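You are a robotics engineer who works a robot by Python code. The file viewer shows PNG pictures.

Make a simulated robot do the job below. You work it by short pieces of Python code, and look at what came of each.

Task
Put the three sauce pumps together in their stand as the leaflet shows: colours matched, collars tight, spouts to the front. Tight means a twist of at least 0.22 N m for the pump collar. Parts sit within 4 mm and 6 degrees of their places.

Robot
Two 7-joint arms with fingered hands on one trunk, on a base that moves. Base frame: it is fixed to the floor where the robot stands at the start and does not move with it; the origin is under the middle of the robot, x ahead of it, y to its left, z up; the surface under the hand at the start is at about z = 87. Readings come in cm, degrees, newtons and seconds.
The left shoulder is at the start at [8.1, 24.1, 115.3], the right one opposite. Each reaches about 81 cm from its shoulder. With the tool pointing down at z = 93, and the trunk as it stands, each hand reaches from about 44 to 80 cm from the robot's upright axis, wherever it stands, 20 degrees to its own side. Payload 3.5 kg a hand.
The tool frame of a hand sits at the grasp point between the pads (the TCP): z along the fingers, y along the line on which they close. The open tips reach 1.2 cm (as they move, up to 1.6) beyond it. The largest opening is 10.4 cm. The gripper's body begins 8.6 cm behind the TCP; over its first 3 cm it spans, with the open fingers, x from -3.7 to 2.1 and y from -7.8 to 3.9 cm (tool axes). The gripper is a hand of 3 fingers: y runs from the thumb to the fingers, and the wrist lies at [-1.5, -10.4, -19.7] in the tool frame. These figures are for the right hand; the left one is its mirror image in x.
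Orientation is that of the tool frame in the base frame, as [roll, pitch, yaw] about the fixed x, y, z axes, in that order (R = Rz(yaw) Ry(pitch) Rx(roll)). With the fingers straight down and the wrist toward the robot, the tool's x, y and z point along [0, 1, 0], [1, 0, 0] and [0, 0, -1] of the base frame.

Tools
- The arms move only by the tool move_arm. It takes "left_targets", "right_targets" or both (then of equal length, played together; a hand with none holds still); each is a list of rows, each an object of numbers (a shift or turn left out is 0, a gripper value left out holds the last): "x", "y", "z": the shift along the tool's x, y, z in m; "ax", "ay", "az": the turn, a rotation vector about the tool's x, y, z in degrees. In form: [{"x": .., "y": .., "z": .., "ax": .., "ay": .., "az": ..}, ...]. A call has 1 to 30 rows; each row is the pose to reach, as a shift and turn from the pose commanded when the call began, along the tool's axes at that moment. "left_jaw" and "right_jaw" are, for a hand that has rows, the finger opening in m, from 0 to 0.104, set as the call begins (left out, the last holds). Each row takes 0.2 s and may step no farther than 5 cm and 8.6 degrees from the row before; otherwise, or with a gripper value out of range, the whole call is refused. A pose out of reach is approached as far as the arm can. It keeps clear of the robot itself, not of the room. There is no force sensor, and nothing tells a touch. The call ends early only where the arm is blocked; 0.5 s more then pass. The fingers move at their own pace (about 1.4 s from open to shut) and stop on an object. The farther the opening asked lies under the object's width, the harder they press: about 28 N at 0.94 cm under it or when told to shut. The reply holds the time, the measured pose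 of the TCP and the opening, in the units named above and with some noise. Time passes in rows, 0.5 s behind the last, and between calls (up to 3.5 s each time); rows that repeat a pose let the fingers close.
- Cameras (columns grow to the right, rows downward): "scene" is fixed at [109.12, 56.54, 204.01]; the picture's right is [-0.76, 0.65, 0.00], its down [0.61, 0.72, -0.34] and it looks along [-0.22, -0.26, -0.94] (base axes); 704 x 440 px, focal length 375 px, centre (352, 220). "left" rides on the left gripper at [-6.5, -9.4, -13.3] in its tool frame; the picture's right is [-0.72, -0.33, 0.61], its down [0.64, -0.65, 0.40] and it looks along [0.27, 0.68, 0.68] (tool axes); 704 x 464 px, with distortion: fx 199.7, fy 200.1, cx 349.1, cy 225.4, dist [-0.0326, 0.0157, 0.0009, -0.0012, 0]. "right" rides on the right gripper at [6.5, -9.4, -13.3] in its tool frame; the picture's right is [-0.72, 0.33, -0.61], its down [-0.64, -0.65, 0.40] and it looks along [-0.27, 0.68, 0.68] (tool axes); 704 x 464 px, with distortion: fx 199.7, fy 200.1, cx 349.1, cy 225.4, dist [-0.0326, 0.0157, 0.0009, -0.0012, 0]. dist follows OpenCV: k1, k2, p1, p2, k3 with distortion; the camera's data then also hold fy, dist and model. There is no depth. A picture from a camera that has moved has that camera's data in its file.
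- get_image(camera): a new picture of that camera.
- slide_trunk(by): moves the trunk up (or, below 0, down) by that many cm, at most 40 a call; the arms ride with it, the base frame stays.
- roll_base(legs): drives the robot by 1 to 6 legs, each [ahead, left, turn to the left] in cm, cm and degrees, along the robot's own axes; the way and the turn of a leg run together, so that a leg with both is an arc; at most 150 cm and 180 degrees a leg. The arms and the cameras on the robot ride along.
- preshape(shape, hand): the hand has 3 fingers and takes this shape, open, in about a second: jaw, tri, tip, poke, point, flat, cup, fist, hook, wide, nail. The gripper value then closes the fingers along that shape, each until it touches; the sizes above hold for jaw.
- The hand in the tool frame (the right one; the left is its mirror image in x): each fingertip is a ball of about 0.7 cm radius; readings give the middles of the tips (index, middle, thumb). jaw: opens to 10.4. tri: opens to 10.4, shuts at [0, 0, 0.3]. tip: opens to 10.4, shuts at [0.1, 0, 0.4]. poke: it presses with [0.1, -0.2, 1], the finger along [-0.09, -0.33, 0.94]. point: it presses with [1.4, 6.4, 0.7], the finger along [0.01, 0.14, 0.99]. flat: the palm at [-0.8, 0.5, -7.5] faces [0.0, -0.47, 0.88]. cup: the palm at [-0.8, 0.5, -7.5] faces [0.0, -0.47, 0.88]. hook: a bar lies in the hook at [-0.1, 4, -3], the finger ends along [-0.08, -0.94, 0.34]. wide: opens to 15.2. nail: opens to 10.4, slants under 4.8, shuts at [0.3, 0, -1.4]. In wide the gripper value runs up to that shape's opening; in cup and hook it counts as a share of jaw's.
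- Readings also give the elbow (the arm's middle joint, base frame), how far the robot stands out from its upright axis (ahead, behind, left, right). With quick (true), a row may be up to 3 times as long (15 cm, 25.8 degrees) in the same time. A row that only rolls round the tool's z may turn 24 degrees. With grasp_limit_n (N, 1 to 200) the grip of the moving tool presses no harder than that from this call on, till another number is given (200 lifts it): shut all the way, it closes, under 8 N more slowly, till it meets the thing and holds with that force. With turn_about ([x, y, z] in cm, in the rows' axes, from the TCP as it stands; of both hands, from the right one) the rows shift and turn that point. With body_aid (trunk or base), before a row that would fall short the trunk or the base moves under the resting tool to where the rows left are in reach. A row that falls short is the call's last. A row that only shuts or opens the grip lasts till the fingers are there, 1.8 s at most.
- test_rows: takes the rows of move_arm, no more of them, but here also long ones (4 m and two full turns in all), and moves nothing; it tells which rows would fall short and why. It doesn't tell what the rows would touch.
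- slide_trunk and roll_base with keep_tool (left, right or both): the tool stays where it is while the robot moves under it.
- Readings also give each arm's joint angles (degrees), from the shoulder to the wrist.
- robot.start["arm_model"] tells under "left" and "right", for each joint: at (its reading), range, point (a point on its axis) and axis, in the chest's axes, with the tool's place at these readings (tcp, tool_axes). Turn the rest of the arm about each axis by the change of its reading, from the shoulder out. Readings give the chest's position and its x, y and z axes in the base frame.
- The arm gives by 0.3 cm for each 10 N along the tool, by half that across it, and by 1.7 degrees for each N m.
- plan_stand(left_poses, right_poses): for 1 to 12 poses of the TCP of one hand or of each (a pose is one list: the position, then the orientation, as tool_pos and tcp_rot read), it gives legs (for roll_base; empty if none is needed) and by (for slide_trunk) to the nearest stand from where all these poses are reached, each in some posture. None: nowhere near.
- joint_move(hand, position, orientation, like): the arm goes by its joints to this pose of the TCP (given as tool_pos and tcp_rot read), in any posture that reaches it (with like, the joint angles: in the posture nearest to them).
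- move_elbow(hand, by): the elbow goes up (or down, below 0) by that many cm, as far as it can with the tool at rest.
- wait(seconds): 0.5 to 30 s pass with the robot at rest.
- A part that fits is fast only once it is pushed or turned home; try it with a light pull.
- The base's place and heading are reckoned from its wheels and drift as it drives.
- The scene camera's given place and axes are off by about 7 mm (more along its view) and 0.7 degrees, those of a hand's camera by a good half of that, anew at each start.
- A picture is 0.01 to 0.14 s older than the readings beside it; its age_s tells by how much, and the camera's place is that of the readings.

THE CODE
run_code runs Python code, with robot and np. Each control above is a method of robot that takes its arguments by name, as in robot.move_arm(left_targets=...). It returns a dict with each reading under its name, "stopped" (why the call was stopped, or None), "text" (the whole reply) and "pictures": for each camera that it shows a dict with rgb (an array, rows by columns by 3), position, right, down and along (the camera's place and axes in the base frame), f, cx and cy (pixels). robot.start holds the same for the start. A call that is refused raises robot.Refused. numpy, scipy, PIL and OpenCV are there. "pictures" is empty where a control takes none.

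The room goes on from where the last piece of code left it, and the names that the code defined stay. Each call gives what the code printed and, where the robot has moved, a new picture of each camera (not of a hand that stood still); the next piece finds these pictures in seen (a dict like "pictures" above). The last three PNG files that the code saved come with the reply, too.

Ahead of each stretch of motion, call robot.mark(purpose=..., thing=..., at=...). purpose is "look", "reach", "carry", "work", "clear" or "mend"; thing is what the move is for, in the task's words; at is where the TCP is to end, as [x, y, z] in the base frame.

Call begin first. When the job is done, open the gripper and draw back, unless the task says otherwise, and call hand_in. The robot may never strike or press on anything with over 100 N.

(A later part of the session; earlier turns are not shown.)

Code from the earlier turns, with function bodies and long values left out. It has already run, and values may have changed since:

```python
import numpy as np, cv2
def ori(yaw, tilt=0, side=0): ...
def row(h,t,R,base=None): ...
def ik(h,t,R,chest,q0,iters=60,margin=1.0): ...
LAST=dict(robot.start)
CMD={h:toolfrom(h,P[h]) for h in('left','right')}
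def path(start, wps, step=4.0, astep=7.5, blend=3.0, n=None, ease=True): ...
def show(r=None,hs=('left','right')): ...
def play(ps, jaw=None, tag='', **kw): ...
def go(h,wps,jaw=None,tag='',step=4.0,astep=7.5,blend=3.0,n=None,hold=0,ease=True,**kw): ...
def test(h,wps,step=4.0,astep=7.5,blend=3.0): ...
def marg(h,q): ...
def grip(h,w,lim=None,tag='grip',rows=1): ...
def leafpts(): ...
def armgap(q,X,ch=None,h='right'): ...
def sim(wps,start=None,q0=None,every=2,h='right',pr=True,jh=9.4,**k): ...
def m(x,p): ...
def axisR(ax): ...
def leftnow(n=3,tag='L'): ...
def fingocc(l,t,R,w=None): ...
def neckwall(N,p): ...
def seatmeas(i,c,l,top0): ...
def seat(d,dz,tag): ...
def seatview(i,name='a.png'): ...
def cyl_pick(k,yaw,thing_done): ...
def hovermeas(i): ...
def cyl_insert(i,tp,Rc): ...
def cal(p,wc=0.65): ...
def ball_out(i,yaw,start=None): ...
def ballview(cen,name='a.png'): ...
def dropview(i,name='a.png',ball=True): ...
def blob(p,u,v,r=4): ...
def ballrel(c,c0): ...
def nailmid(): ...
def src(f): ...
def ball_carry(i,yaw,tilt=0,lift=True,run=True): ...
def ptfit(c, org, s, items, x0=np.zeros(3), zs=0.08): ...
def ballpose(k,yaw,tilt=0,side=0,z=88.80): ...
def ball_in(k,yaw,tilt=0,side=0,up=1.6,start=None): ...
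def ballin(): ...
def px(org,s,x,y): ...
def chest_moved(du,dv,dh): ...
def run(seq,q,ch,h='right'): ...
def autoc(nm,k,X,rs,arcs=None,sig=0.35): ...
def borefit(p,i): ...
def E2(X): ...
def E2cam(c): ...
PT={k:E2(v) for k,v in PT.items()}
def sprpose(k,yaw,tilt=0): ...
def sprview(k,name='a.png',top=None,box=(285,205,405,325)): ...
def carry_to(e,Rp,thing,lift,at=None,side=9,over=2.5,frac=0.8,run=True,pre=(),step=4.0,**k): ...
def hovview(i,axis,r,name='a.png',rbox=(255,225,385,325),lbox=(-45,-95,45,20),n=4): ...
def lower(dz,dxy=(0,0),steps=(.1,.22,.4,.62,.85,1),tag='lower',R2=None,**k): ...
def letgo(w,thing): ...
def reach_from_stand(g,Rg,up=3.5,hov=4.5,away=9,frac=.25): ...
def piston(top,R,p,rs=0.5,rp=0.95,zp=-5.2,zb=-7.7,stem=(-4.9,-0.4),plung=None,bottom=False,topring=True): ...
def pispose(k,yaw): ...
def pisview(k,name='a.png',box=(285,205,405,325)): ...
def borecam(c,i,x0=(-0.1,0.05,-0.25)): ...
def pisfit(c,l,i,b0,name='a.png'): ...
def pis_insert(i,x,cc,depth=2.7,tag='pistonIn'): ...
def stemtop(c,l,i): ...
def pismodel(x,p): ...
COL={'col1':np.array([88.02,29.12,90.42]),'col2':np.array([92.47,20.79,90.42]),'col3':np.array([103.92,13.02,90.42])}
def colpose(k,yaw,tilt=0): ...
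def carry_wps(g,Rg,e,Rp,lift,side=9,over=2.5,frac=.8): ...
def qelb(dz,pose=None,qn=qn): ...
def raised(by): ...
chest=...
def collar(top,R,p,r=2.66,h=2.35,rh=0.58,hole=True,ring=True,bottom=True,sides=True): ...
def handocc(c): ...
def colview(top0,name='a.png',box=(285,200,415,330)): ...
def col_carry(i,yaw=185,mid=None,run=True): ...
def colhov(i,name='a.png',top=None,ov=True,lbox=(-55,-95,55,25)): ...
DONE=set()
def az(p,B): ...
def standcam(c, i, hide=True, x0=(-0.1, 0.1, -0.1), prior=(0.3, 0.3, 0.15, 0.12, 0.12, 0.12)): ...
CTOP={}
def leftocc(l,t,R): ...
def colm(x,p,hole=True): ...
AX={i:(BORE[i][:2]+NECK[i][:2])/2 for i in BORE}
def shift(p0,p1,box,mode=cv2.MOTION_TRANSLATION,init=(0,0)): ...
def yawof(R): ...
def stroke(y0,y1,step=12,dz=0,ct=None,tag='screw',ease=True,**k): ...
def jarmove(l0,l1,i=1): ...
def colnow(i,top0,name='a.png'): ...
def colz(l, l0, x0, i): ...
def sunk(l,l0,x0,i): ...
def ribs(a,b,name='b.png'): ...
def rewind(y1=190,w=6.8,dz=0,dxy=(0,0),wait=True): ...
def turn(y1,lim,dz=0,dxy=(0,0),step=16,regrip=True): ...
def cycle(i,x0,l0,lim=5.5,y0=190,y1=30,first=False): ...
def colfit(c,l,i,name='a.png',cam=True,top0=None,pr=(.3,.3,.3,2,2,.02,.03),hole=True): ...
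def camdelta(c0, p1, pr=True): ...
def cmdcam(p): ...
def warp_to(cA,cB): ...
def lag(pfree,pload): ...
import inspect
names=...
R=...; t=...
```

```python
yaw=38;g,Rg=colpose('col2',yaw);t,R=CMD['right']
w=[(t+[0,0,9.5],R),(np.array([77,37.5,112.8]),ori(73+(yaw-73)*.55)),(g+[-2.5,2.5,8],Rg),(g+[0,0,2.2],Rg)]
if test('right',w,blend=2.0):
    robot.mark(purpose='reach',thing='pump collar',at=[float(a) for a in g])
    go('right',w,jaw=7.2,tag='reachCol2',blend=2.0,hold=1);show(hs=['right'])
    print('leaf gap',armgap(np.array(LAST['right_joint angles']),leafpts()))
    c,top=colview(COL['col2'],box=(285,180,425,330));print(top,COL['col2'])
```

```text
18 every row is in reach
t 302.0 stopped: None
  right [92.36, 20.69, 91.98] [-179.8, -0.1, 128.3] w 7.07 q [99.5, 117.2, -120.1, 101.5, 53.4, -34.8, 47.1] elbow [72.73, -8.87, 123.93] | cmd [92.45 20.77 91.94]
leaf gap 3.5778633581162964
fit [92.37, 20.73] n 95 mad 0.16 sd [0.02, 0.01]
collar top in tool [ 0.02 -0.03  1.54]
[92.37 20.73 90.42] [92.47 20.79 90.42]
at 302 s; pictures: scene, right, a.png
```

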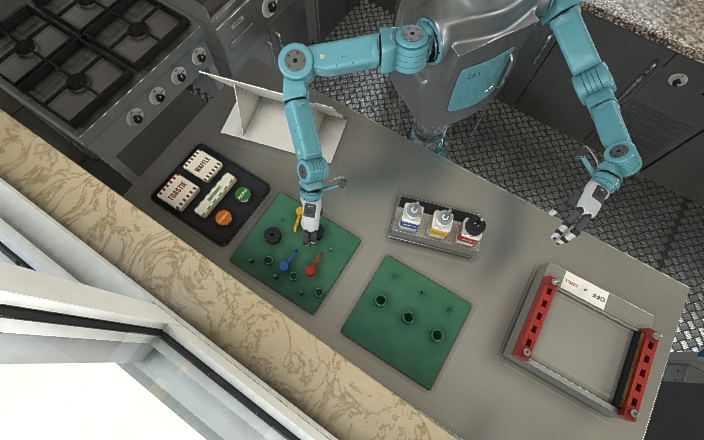

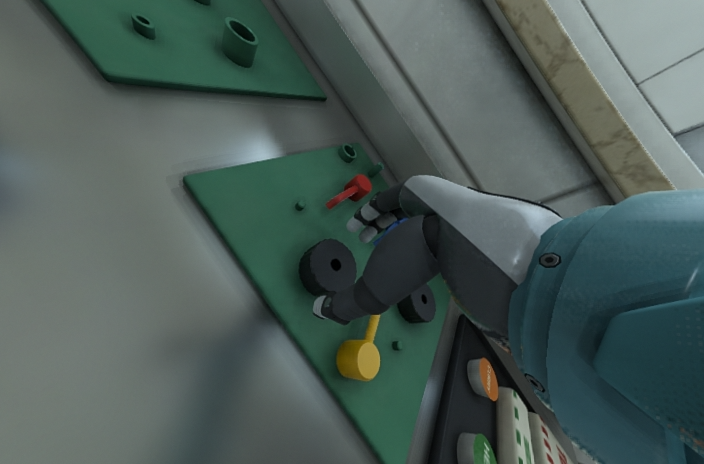

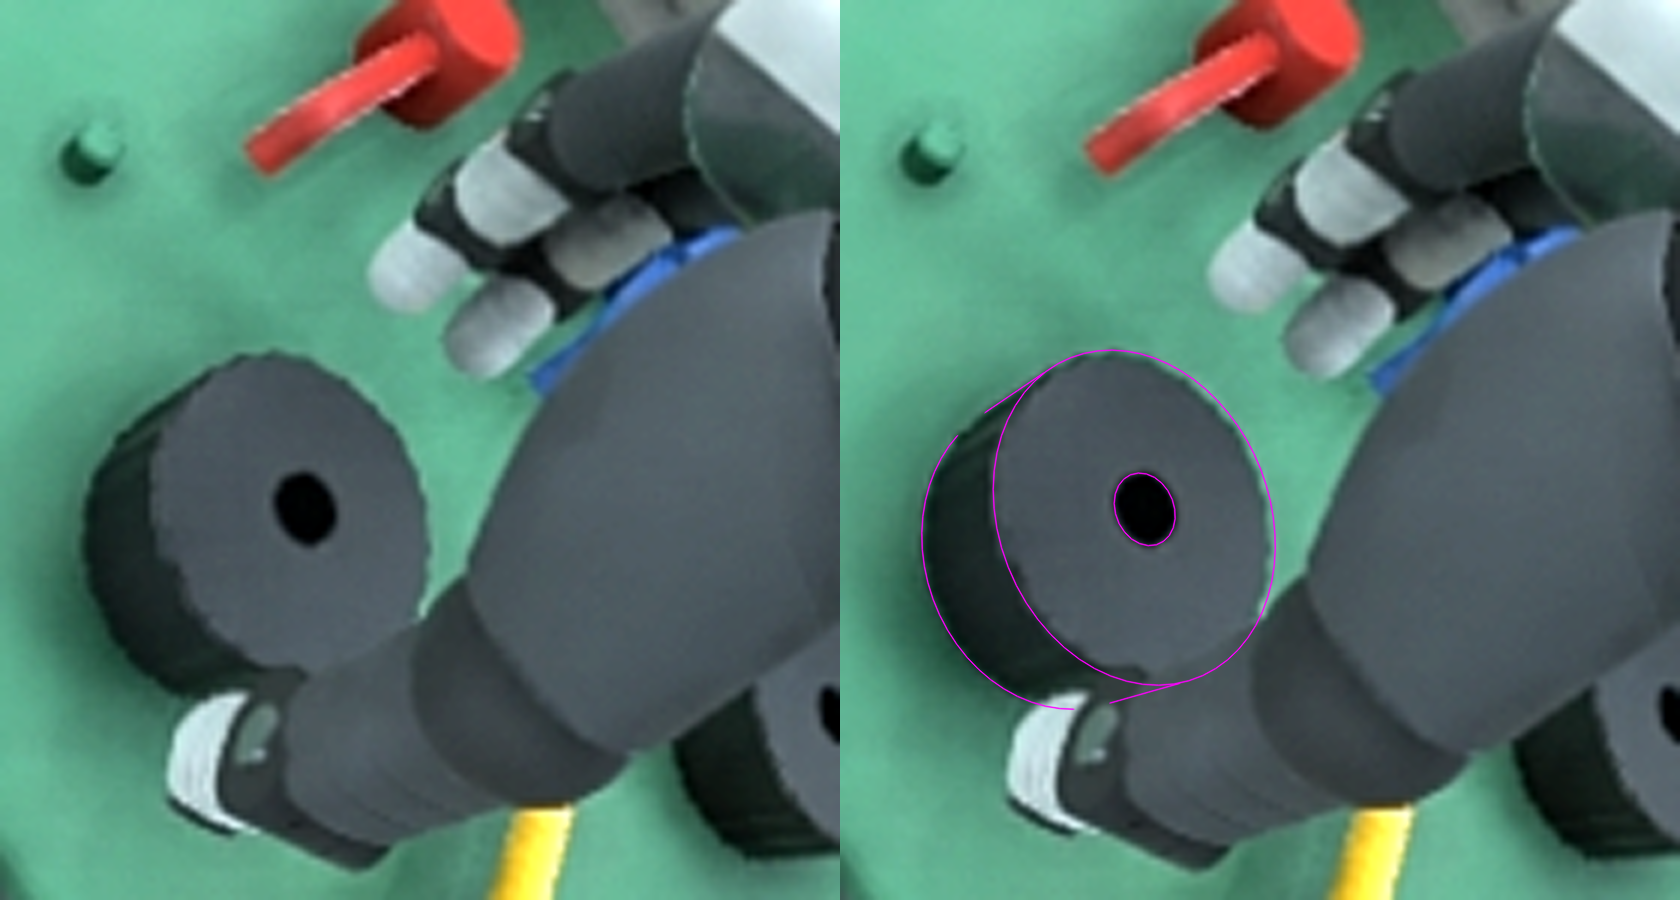

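```python
C2a=c
lower(2.2,steps=(.35,.75,1));grip('right',0,12);show(hs=['right']);print(LAST['right_fingertips'])
c,top=colview(COL['col2']);C2b=c
```

```text
t 304.4 stopped: None
  right [92.35, 20.65, 89.72] [-179.8, -0.1, 127.9] w 4.71 q [101.4, 115.5, -125.8, 99.3, 49.1, -31.8, 51.8] elbow [72.95, -8.0, 123.31] | cmd [92.45 20.77 89.74]
[[0.59, 3.12, 0.42], [-1.08, 2.92, 0.37], [0.06, -3.19, 0.29]]
fit [92.3, 20.79] n 62 mad 0.13 sd [0.02, 0.01]
collar top in tool [ 0.12 -0.03 -0.68]
at 304 s; pictures: scene, right, a.png
```

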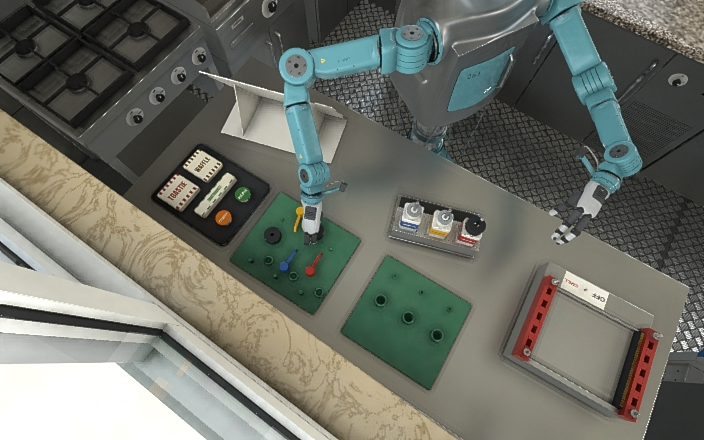

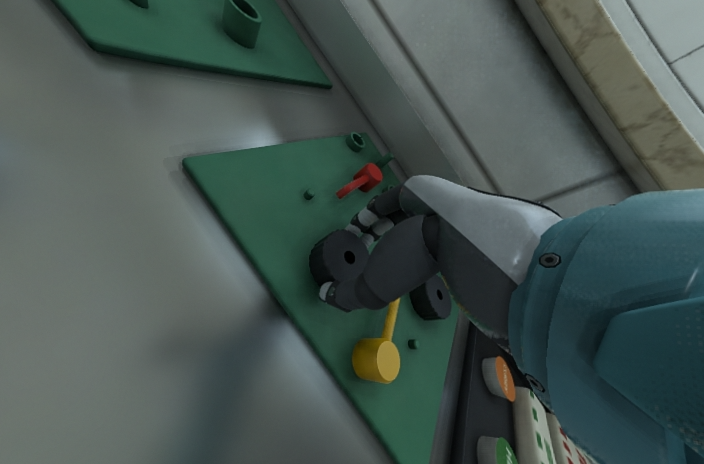

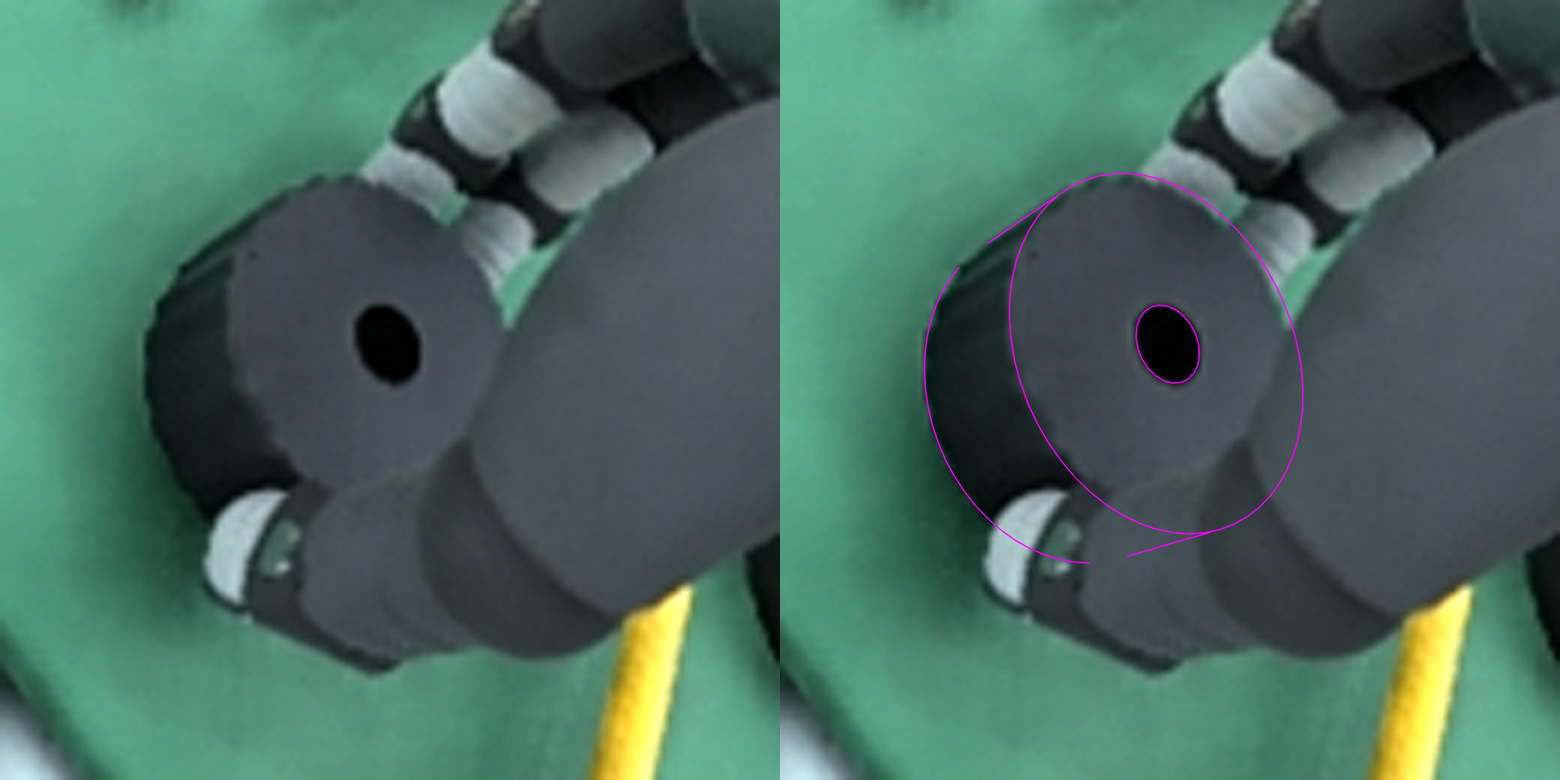

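```python
CT=np.array([0.02,-0.08,-0.52])
if col_carry(0,yaw=185,mid=(80.5,38.5)):
    c,l=colhov(0)
```

```text
rows 21 max err 0.0 min leaf 4.0 min jars 16.3 min margin 19.0 q end [ 95.  60. -81.  80. 126. -95. -81.]
side gap to stems while low {1: np.float64(8.742009102540719), -1: np.float64(7.946303621424569)}
23 every row is in reach
t 309.2 stopped: None
  right [63.16, 45.16, 111.69] [179.9, 0.1, -84.8] w 4.51 q [94.9, 60.6, -81.3, 80.0, 125.7, -94.9, -82.1] elbow [74.74, 19.92, 127.48] | cmd [ 63.1   45.34 111.64]
[[0.61, 3.01, 0.43], [-1.11, 2.91, 0.41], [0.06, -3.19, 0.29]]
  left drift [ 0.05 -0.05  0.01  0.03  0.03 -0.01] 8
left box (512, 112, 622, 232) rows from 720
at 309 s; pictures: scene, right, a.png
```

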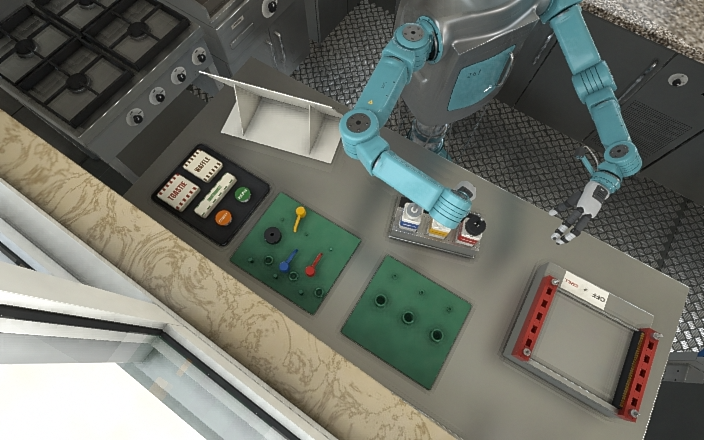

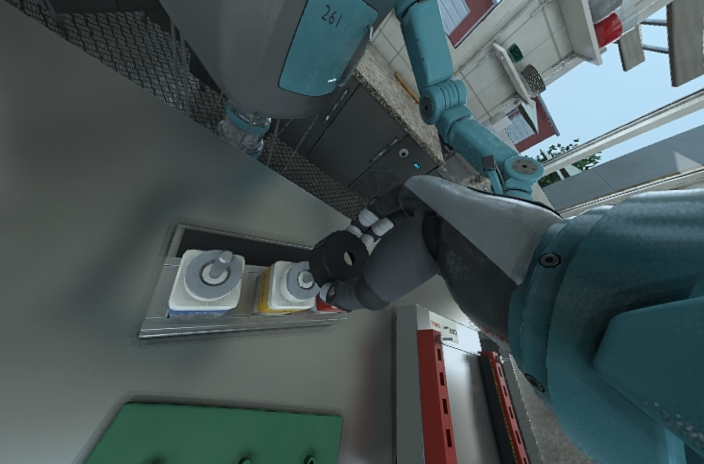

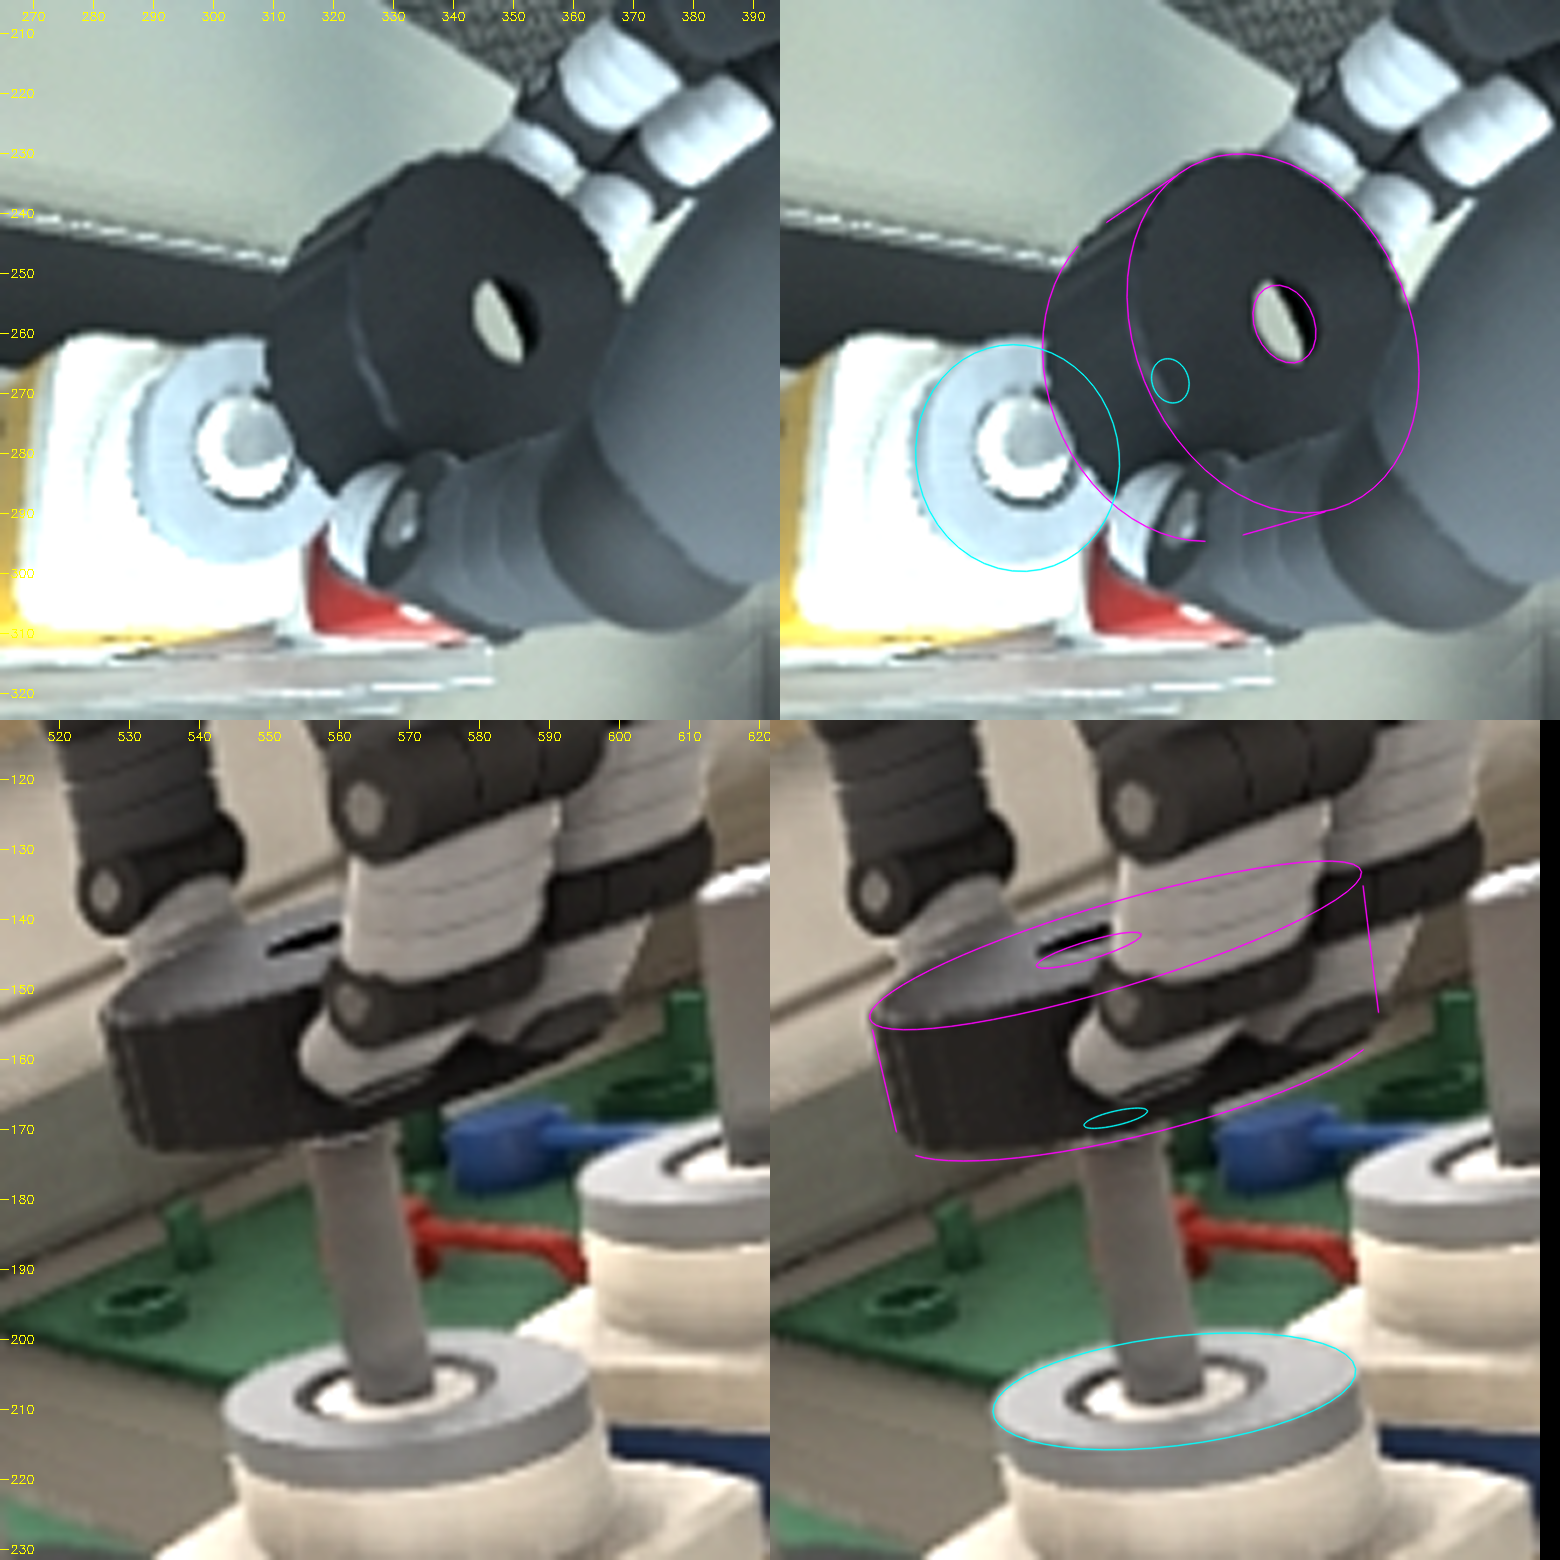

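```python
x,cc=colfit(c,l,0);print(x)
```

```text
fit [-0.2, 0.23, -0.22, -0.04, -0.0, 0.78] n 111 mad 0.21 sd [0.05, 0.06, 0.08, 0.15, 0.12, 0.14]
fit [63.3, 45.22, 112.26, 0.47, 0.78, 2.64, 2.37] n 127 mad 0.18 sd [0.02, 0.01, 0.01, 0.59, 0.56]
top-bore [-0.02 -0.14  8.24] top-stem [ 0.02 -0.06] tilt [0.47 0.78] in tool [-0.01  0.07 -0.41] tool-cmd [ 0.28 -0.13  0.21]
[ 63.3   45.22 112.26   0.47   0.78   2.64   2.37]
at 309 s; pictures: a.png
```

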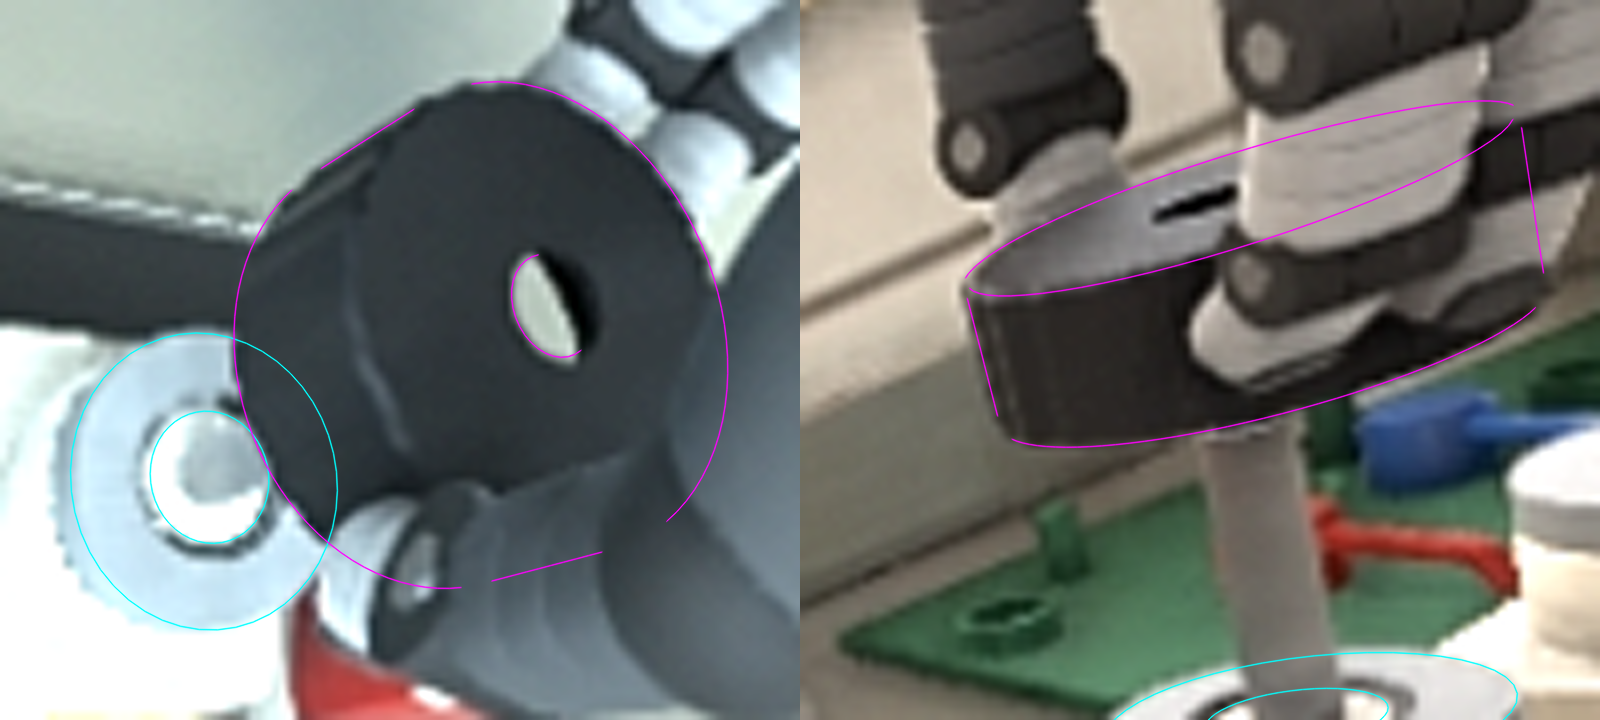

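```python
lower(4.6,(-0.02,0.07),steps=(.15,.35,.52,.66,.8,.92,1));show(hs=['right']);print(LAST['right_fingertips'])
x1,cc1,l1=colnow(0,x[:3]+[-0.02,0.07,-4.6]);print(x1)
```

```text
t 311.1 stopped: None
  right [62.93, 45.2, 107.01] [179.9, 0.1, -84.9] w 4.51 q [93.9, 61.3, -87.9, 80.9, 126.4, -88.6, -86.3] elbow [74.8, 19.53, 126.15] | cmd [ 63.08  45.41 107.04]
[[0.61, 3.01, 0.43], [-1.11, 2.91, 0.41], [0.06, -3.19, 0.29]]
  left drift [ 0.02 -0.03  0.02  0.03  0.01 -0.01] 8
fit [-0.12, 0.13, -0.01, 0.02, 0.02, -0.0] n 76 mad 0.32 sd [0.05, 0.04, 0.11, 0.12, 0.13, 0.12]
fit [63.47, 45.31, 107.66, 0.26, 1.45, 2.64, 2.37] n 81 mad 0.16 sd [0.04, 0.02, 0.03, 0.76, 1.05]
top-bore [ 0.15 -0.04  3.64] top-stem [0.19 0.03] tilt [0.26 1.45] in tool [-0.08 -0.32 -0.61] tool-cmd [ 0.08 -0.21  0.01]
[ 63.47  45.31 107.66   0.26   1.45   2.64   2.37]
at 311 s; pictures: scene, right, a.png
```

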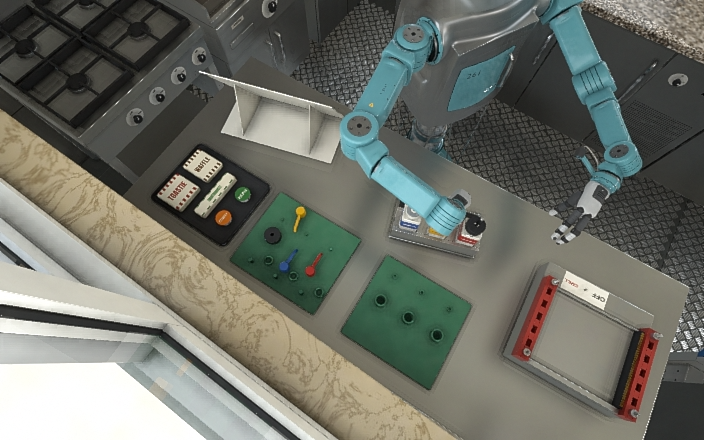

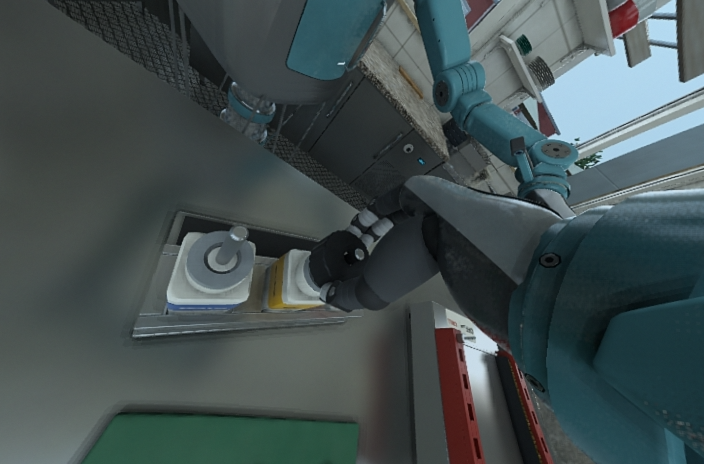

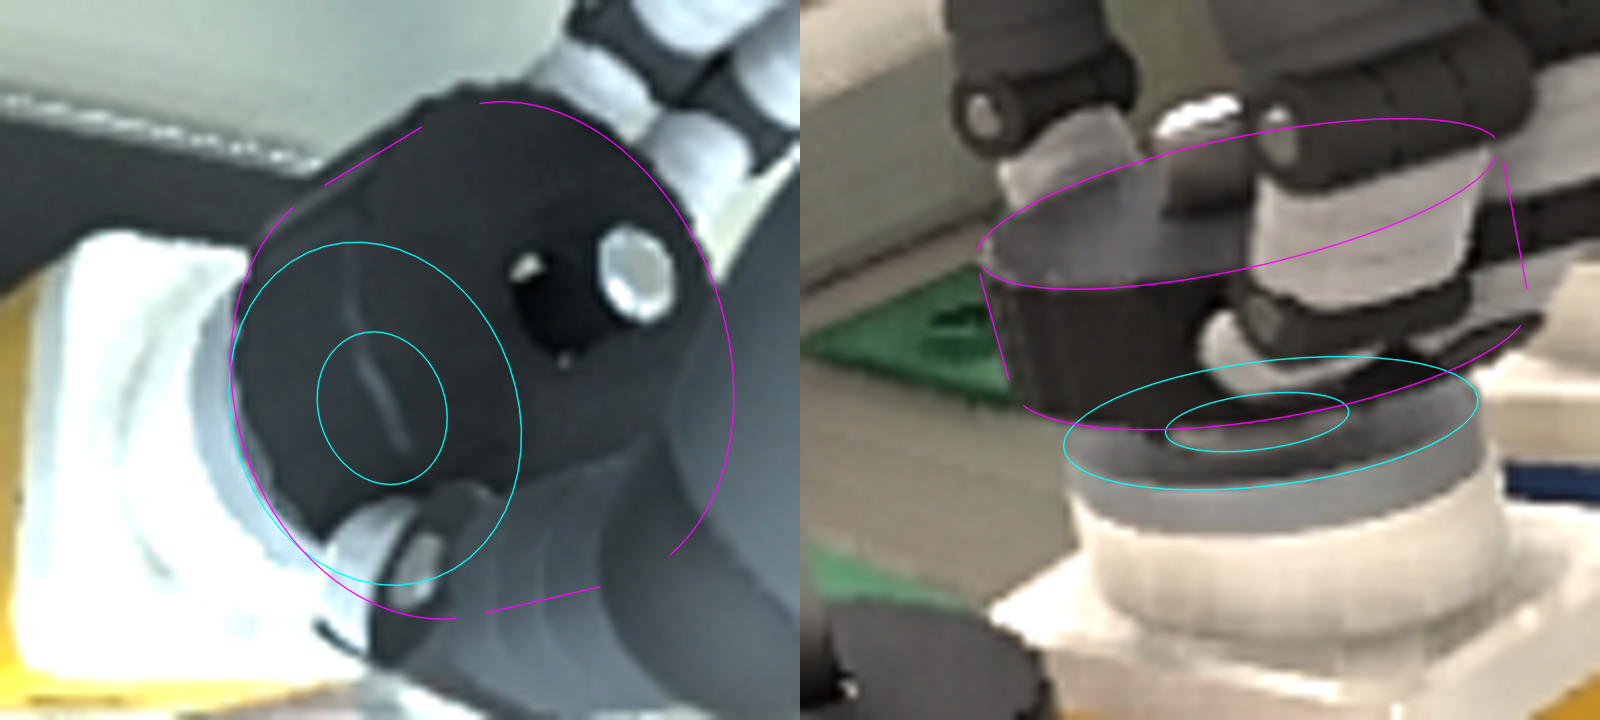

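```python
lower(2.87,(0.03,0.02),steps=(.2,.42,.62,.8,.92,1));show(hs=['right']);print(LAST['right_fingertips'])
xY0,ccY0,lY0=colnow(0,np.r_[AX[0],105.25]);print(xY0)
```

```text
t 312.4 stopped: None
  right [63.23, 45.3, 104.59] [179.9, 0.2, -84.9] w 4.53 q [90.7, 61.1, -88.0, 80.6, 125.4, -86.1, -88.4] elbow [74.71, 19.71, 125.12] | cmd [ 63.11  45.43 104.17]
[[0.61, 3.01, 0.43], [-1.11, 2.91, 0.41], [0.06, -3.19, 0.29]]
  left drift [ 0.   -0.07  0.07  0.02  0.03 -0.01] 8
fit [-0.04, 0.17, -0.12, 0.04, 0.02, -0.0] n 69 mad 0.27 sd [0.04, 0.04, 0.07, 0.14, 0.13, 0.12]
fit [63.41, 45.33, 105.19, -0.22, 0.38, 2.64, 2.37] n 85 mad 0.15 sd [0.04, 0.03, 0.02, 0.82, 1.07]
top-bore [ 0.09 -0.02  1.17] top-stem [0.13 0.05] tilt [-0.22  0.38] in tool [-0.09 -0.28 -0.76] tool-cmd [ 0.03 -0.22  0.26]
[ 63.41  45.33 105.19  -0.22   0.38   2.64   2.37]
at 312 s; pictures: scene, right, a.png
```

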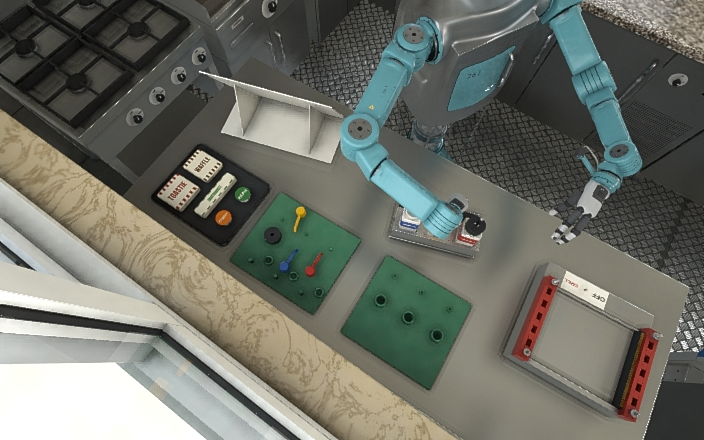

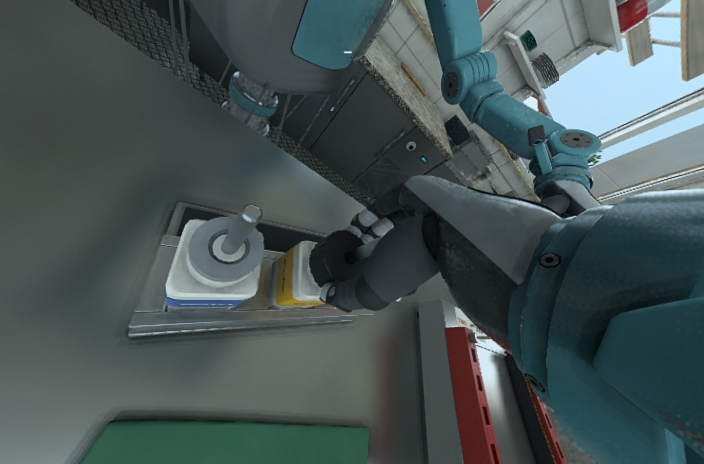

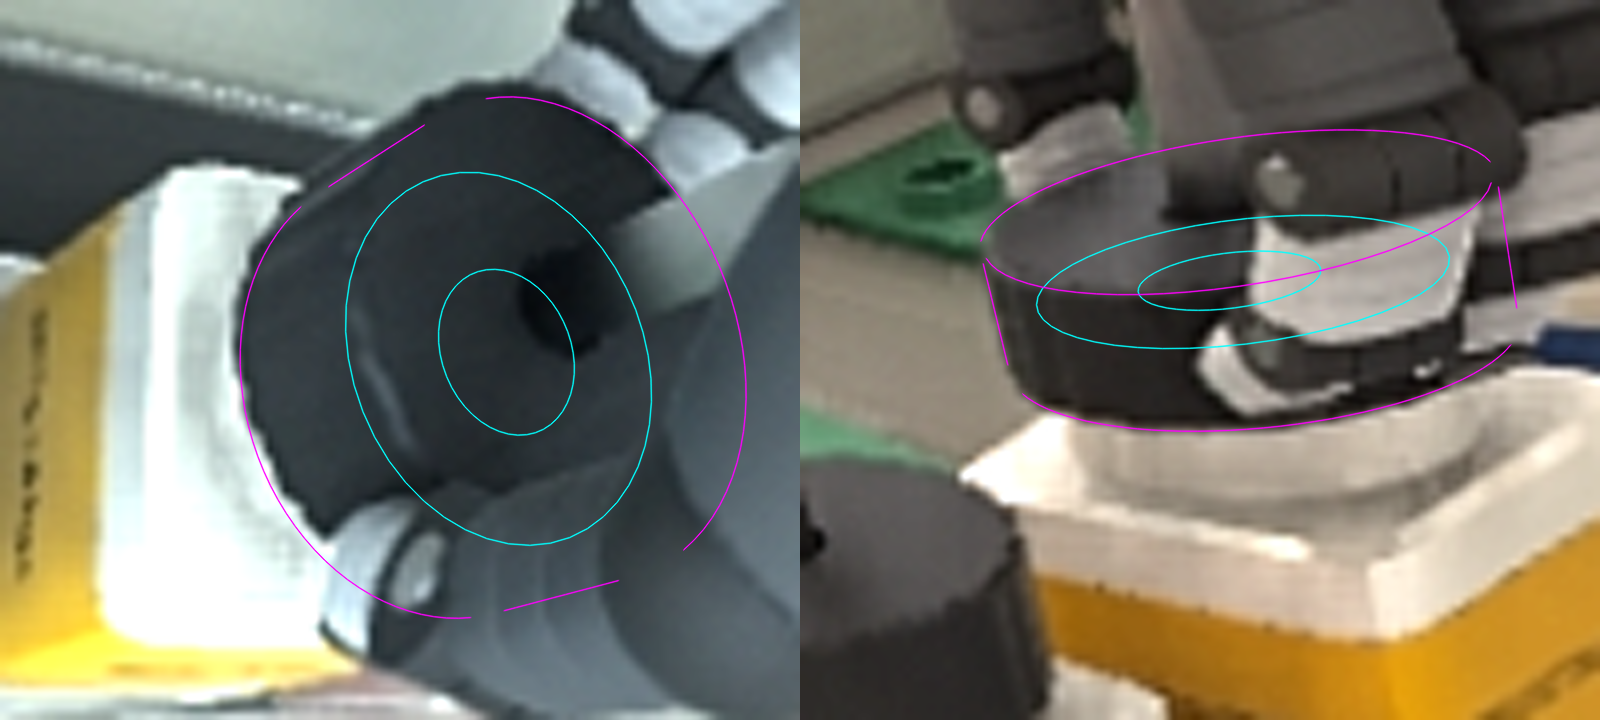

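```python
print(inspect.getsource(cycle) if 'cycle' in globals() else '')
ps=stroke(185,27,12,ct=[0,-.1,0])
q=np.array(LAST['right_joint angles']);mm=[]
for t_,R_ in ps:
    q,e,pts=ik('right',t_,R_,chest(),q);mm.append(marg('right',q).min())
print(q.round(0),np.round(mm))
r=robot.test_rows(right_targets=[row('right',*p) for p in ps]);print(r['text'].split('\n')[0])
if r['text'].startswith('every'):
    robot.mark(purpose='work',thing='pump collar',at=[63.3,45.3,103.5])
    play({'right':ps},tag='screw');show(hs=['right']);print(LAST['right_fingertips']);TOT=158
    x,cc,l=colnow(0,xY0[:3]-[0,0,.12]);print('sunk',sunk(l,lY0,xY0,0),jarmove(lY0,l,0))
```

```text
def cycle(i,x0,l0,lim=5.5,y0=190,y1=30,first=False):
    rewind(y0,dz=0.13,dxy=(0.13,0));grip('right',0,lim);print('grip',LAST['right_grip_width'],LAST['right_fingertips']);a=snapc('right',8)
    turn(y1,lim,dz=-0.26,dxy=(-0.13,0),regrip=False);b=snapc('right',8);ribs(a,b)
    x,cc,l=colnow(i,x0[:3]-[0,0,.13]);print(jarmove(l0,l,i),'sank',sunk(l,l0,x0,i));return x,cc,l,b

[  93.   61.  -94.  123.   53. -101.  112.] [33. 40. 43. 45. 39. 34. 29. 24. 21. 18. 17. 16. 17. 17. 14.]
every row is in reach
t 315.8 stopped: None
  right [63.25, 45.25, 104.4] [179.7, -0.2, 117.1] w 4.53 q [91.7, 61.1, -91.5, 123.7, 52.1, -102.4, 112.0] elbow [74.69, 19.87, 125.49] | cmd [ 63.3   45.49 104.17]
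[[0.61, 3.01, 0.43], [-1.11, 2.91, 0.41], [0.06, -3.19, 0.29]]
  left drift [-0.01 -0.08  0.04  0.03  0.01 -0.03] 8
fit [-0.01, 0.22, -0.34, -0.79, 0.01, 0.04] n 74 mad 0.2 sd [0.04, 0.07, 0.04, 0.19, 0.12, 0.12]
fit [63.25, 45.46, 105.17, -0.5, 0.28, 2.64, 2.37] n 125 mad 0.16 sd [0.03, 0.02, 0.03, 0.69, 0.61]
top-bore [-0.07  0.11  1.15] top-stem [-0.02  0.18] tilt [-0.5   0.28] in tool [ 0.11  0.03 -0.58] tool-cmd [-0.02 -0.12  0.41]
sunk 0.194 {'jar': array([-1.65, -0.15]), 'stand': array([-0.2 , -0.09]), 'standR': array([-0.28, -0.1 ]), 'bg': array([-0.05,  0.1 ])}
at 316 s; pictures: scene, right, a.png
```

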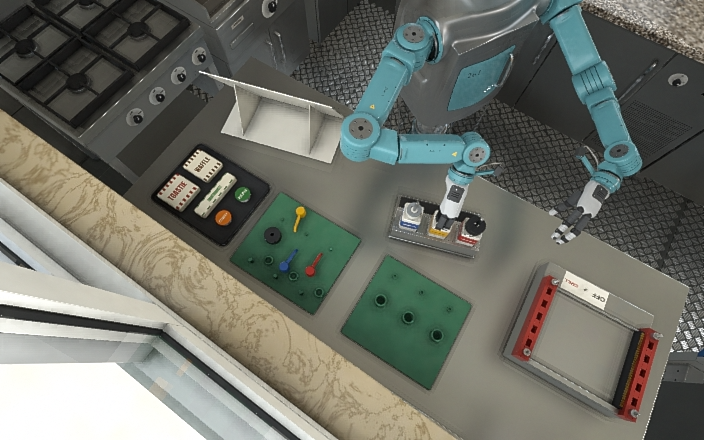

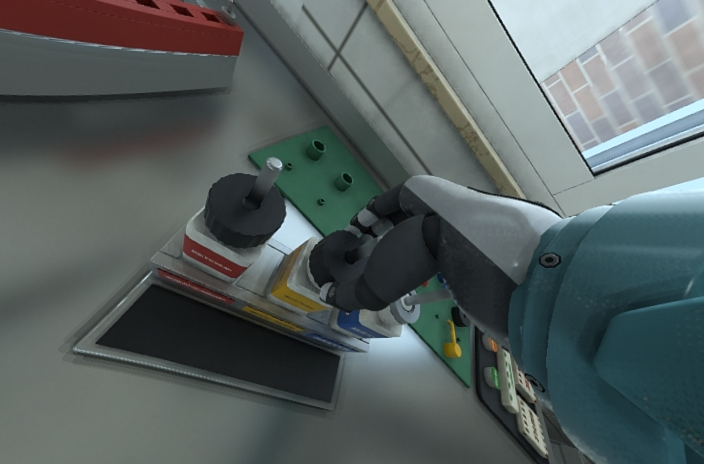

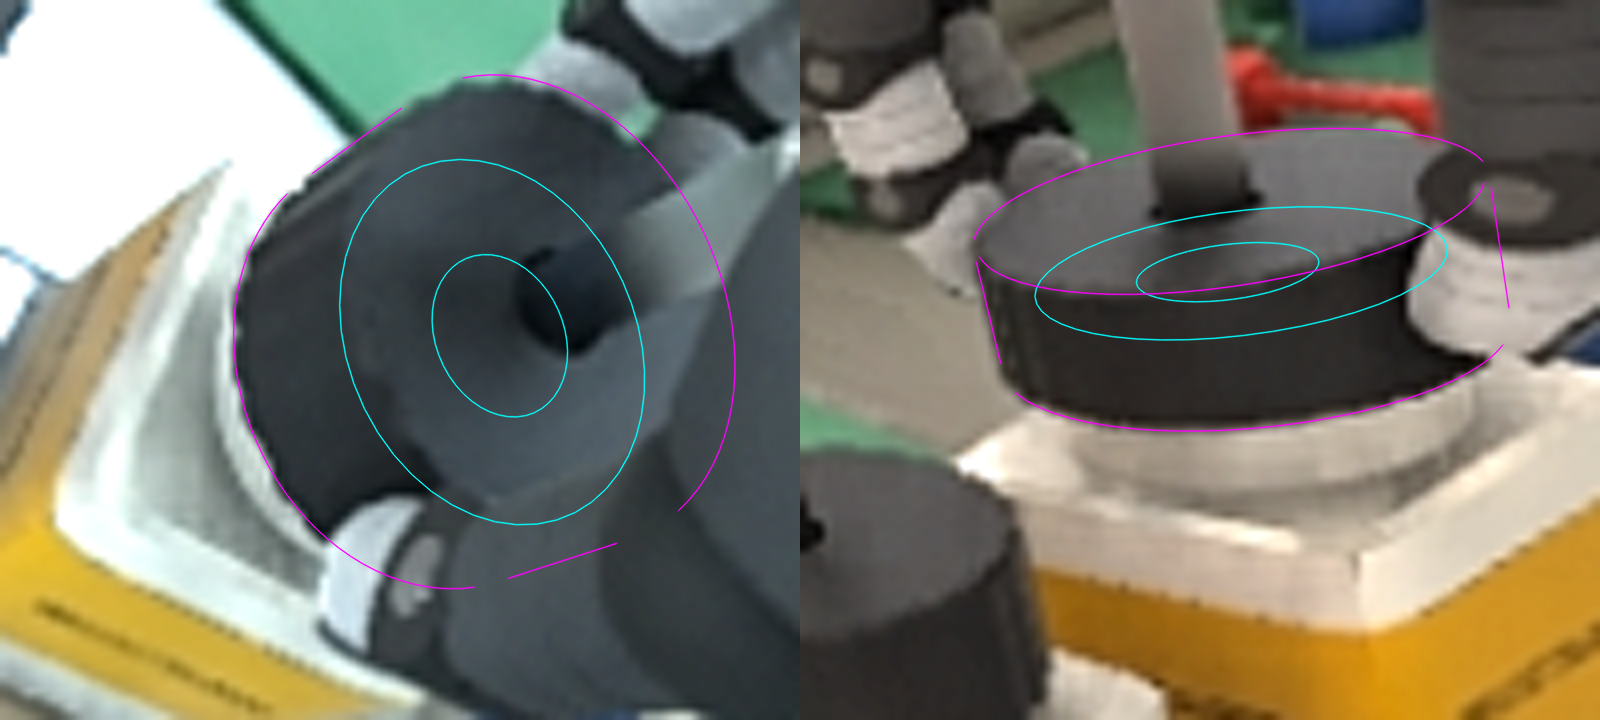

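```python
def cyc(y1=27,lim=8,dxy=(0,0),y0=190,dzr=0.05,dzs=-0.185):
    global TOT
    r=rewind(y0,dz=dzr,dxy=dxy)
    if r['stopped'] or 'short' in r['text']: return False
    r=turn(y1,lim,dz=dzs);TOT+=y0-y1
    return not(r['stopped'] or 'short' in r['text'])
ok=cyc(dxy=(0.03,-0.06))
if ok:
    x,cc,l=colnow(0,xY0[:3]-[0,0,.26]);print(TOT,'sunk',sunk(l,lY0,xY0,0),jarmove(lY0,l,0))
    j=jarmove(lY0,l,0)
    if np.abs(j['standR']).max()<1.5:
        ok=cyc();x,cc,l=colnow(0,xY0[:3]-[0,0,.4]);print(TOT,'sunk',sunk(l,lY0,xY0,0),jarmove(lY0,l,0))
show(hs=['right'])
```

```text
grip 4.63 [[0.6, 3.03, 0.45], [-1.04, 2.92, 0.38], [-0.02, -3.31, 0.28]]
end  4.55 [[0.63, 2.92, 0.39], [-1.04, 2.9, 0.4], [-0.02, -3.31, 0.28]] [-0.02 -0.03  0.18] -0.1
  left drift [ 0.01 -0.03  0.01  0.04  0.02  0.01] 8
fit [-0.09, 0.17, -0.18, -0.84, 0.01, 0.11] n 73 mad 0.19 sd [0.04, 0.09, 0.04, 0.22, 0.12, 0.16]
fit [63.34, 45.37, 105.02, -0.23, 0.35, 2.64, 2.37] n 125 mad 0.13 sd [0.03, 0.02, 0.03, 0.63, 0.62]
top-bore [0.02 0.02 0.99] top-stem [0.06 0.09] tilt [-0.23  0.35] in tool [ 0.01 -0.05 -0.77] tool-cmd [ 0.06 -0.02  0.21]
321 sunk 0.344 {'jar': array([ 0.16, -0.94]), 'stand': array([ 0.66, -0.11]), 'standR': array([ 1.02, -0.19]), 'bg': array([ 0.25, -0.13])}
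grip 4.68 [[0.62, 2.89, 0.4], [-1.12, 2.88, 0.34], [0.05, -3.35, 0.31]]
end  4.58 [[0.62, 2.89, 0.4], [-1.17, 2.83, 0.48], [0.05, -3.35, 0.31]] [0.04 0.12 0.13] -0.1
  left drift [ 0.   -0.04  0.02  0.03  0.02  0.02] 8
fit [-0.08, 0.2, -0.24, -0.86, 0.02, 0.1] n 73 mad 0.17 sd [0.04, 0.09, 0.04, 0.2, 0.12, 0.16]
fit [63.34, 45.34, 104.86, 0.4, -0.07, 2.64, 2.37] n 116 mad 0.17 sd [0.04, 0.02, 0.03, 0.72, 0.7]
top-bore [ 0.01 -0.01  0.84] top-stem [0.06 0.07] tilt [ 0.4  -0.07] in tool [-0.03 -0.07 -0.7 ] tool-cmd [ 0.06 -0.01  0.26]
484 sunk 0.472 {'jar': array([ 0.11, -0.85]), 'stand': array([ 0.42, -0.17]), 'standR': array([ 0.79, -0.2 ]), 'bg': array([ 0.22, -0.11])}
t 331.5 stopped: None
  right [63.37, 45.55, 104.03] [179.8, -0.5, 116.9] w 4.58 q [93.9, 61.1, -94.4, 123.8, 52.6, -101.2, 113.1] elbow [74.87, 19.85, 125.91] | cmd [ 63.33  45.43 103.9 ]
at 331 s; pictures: scene, right, a.png
```

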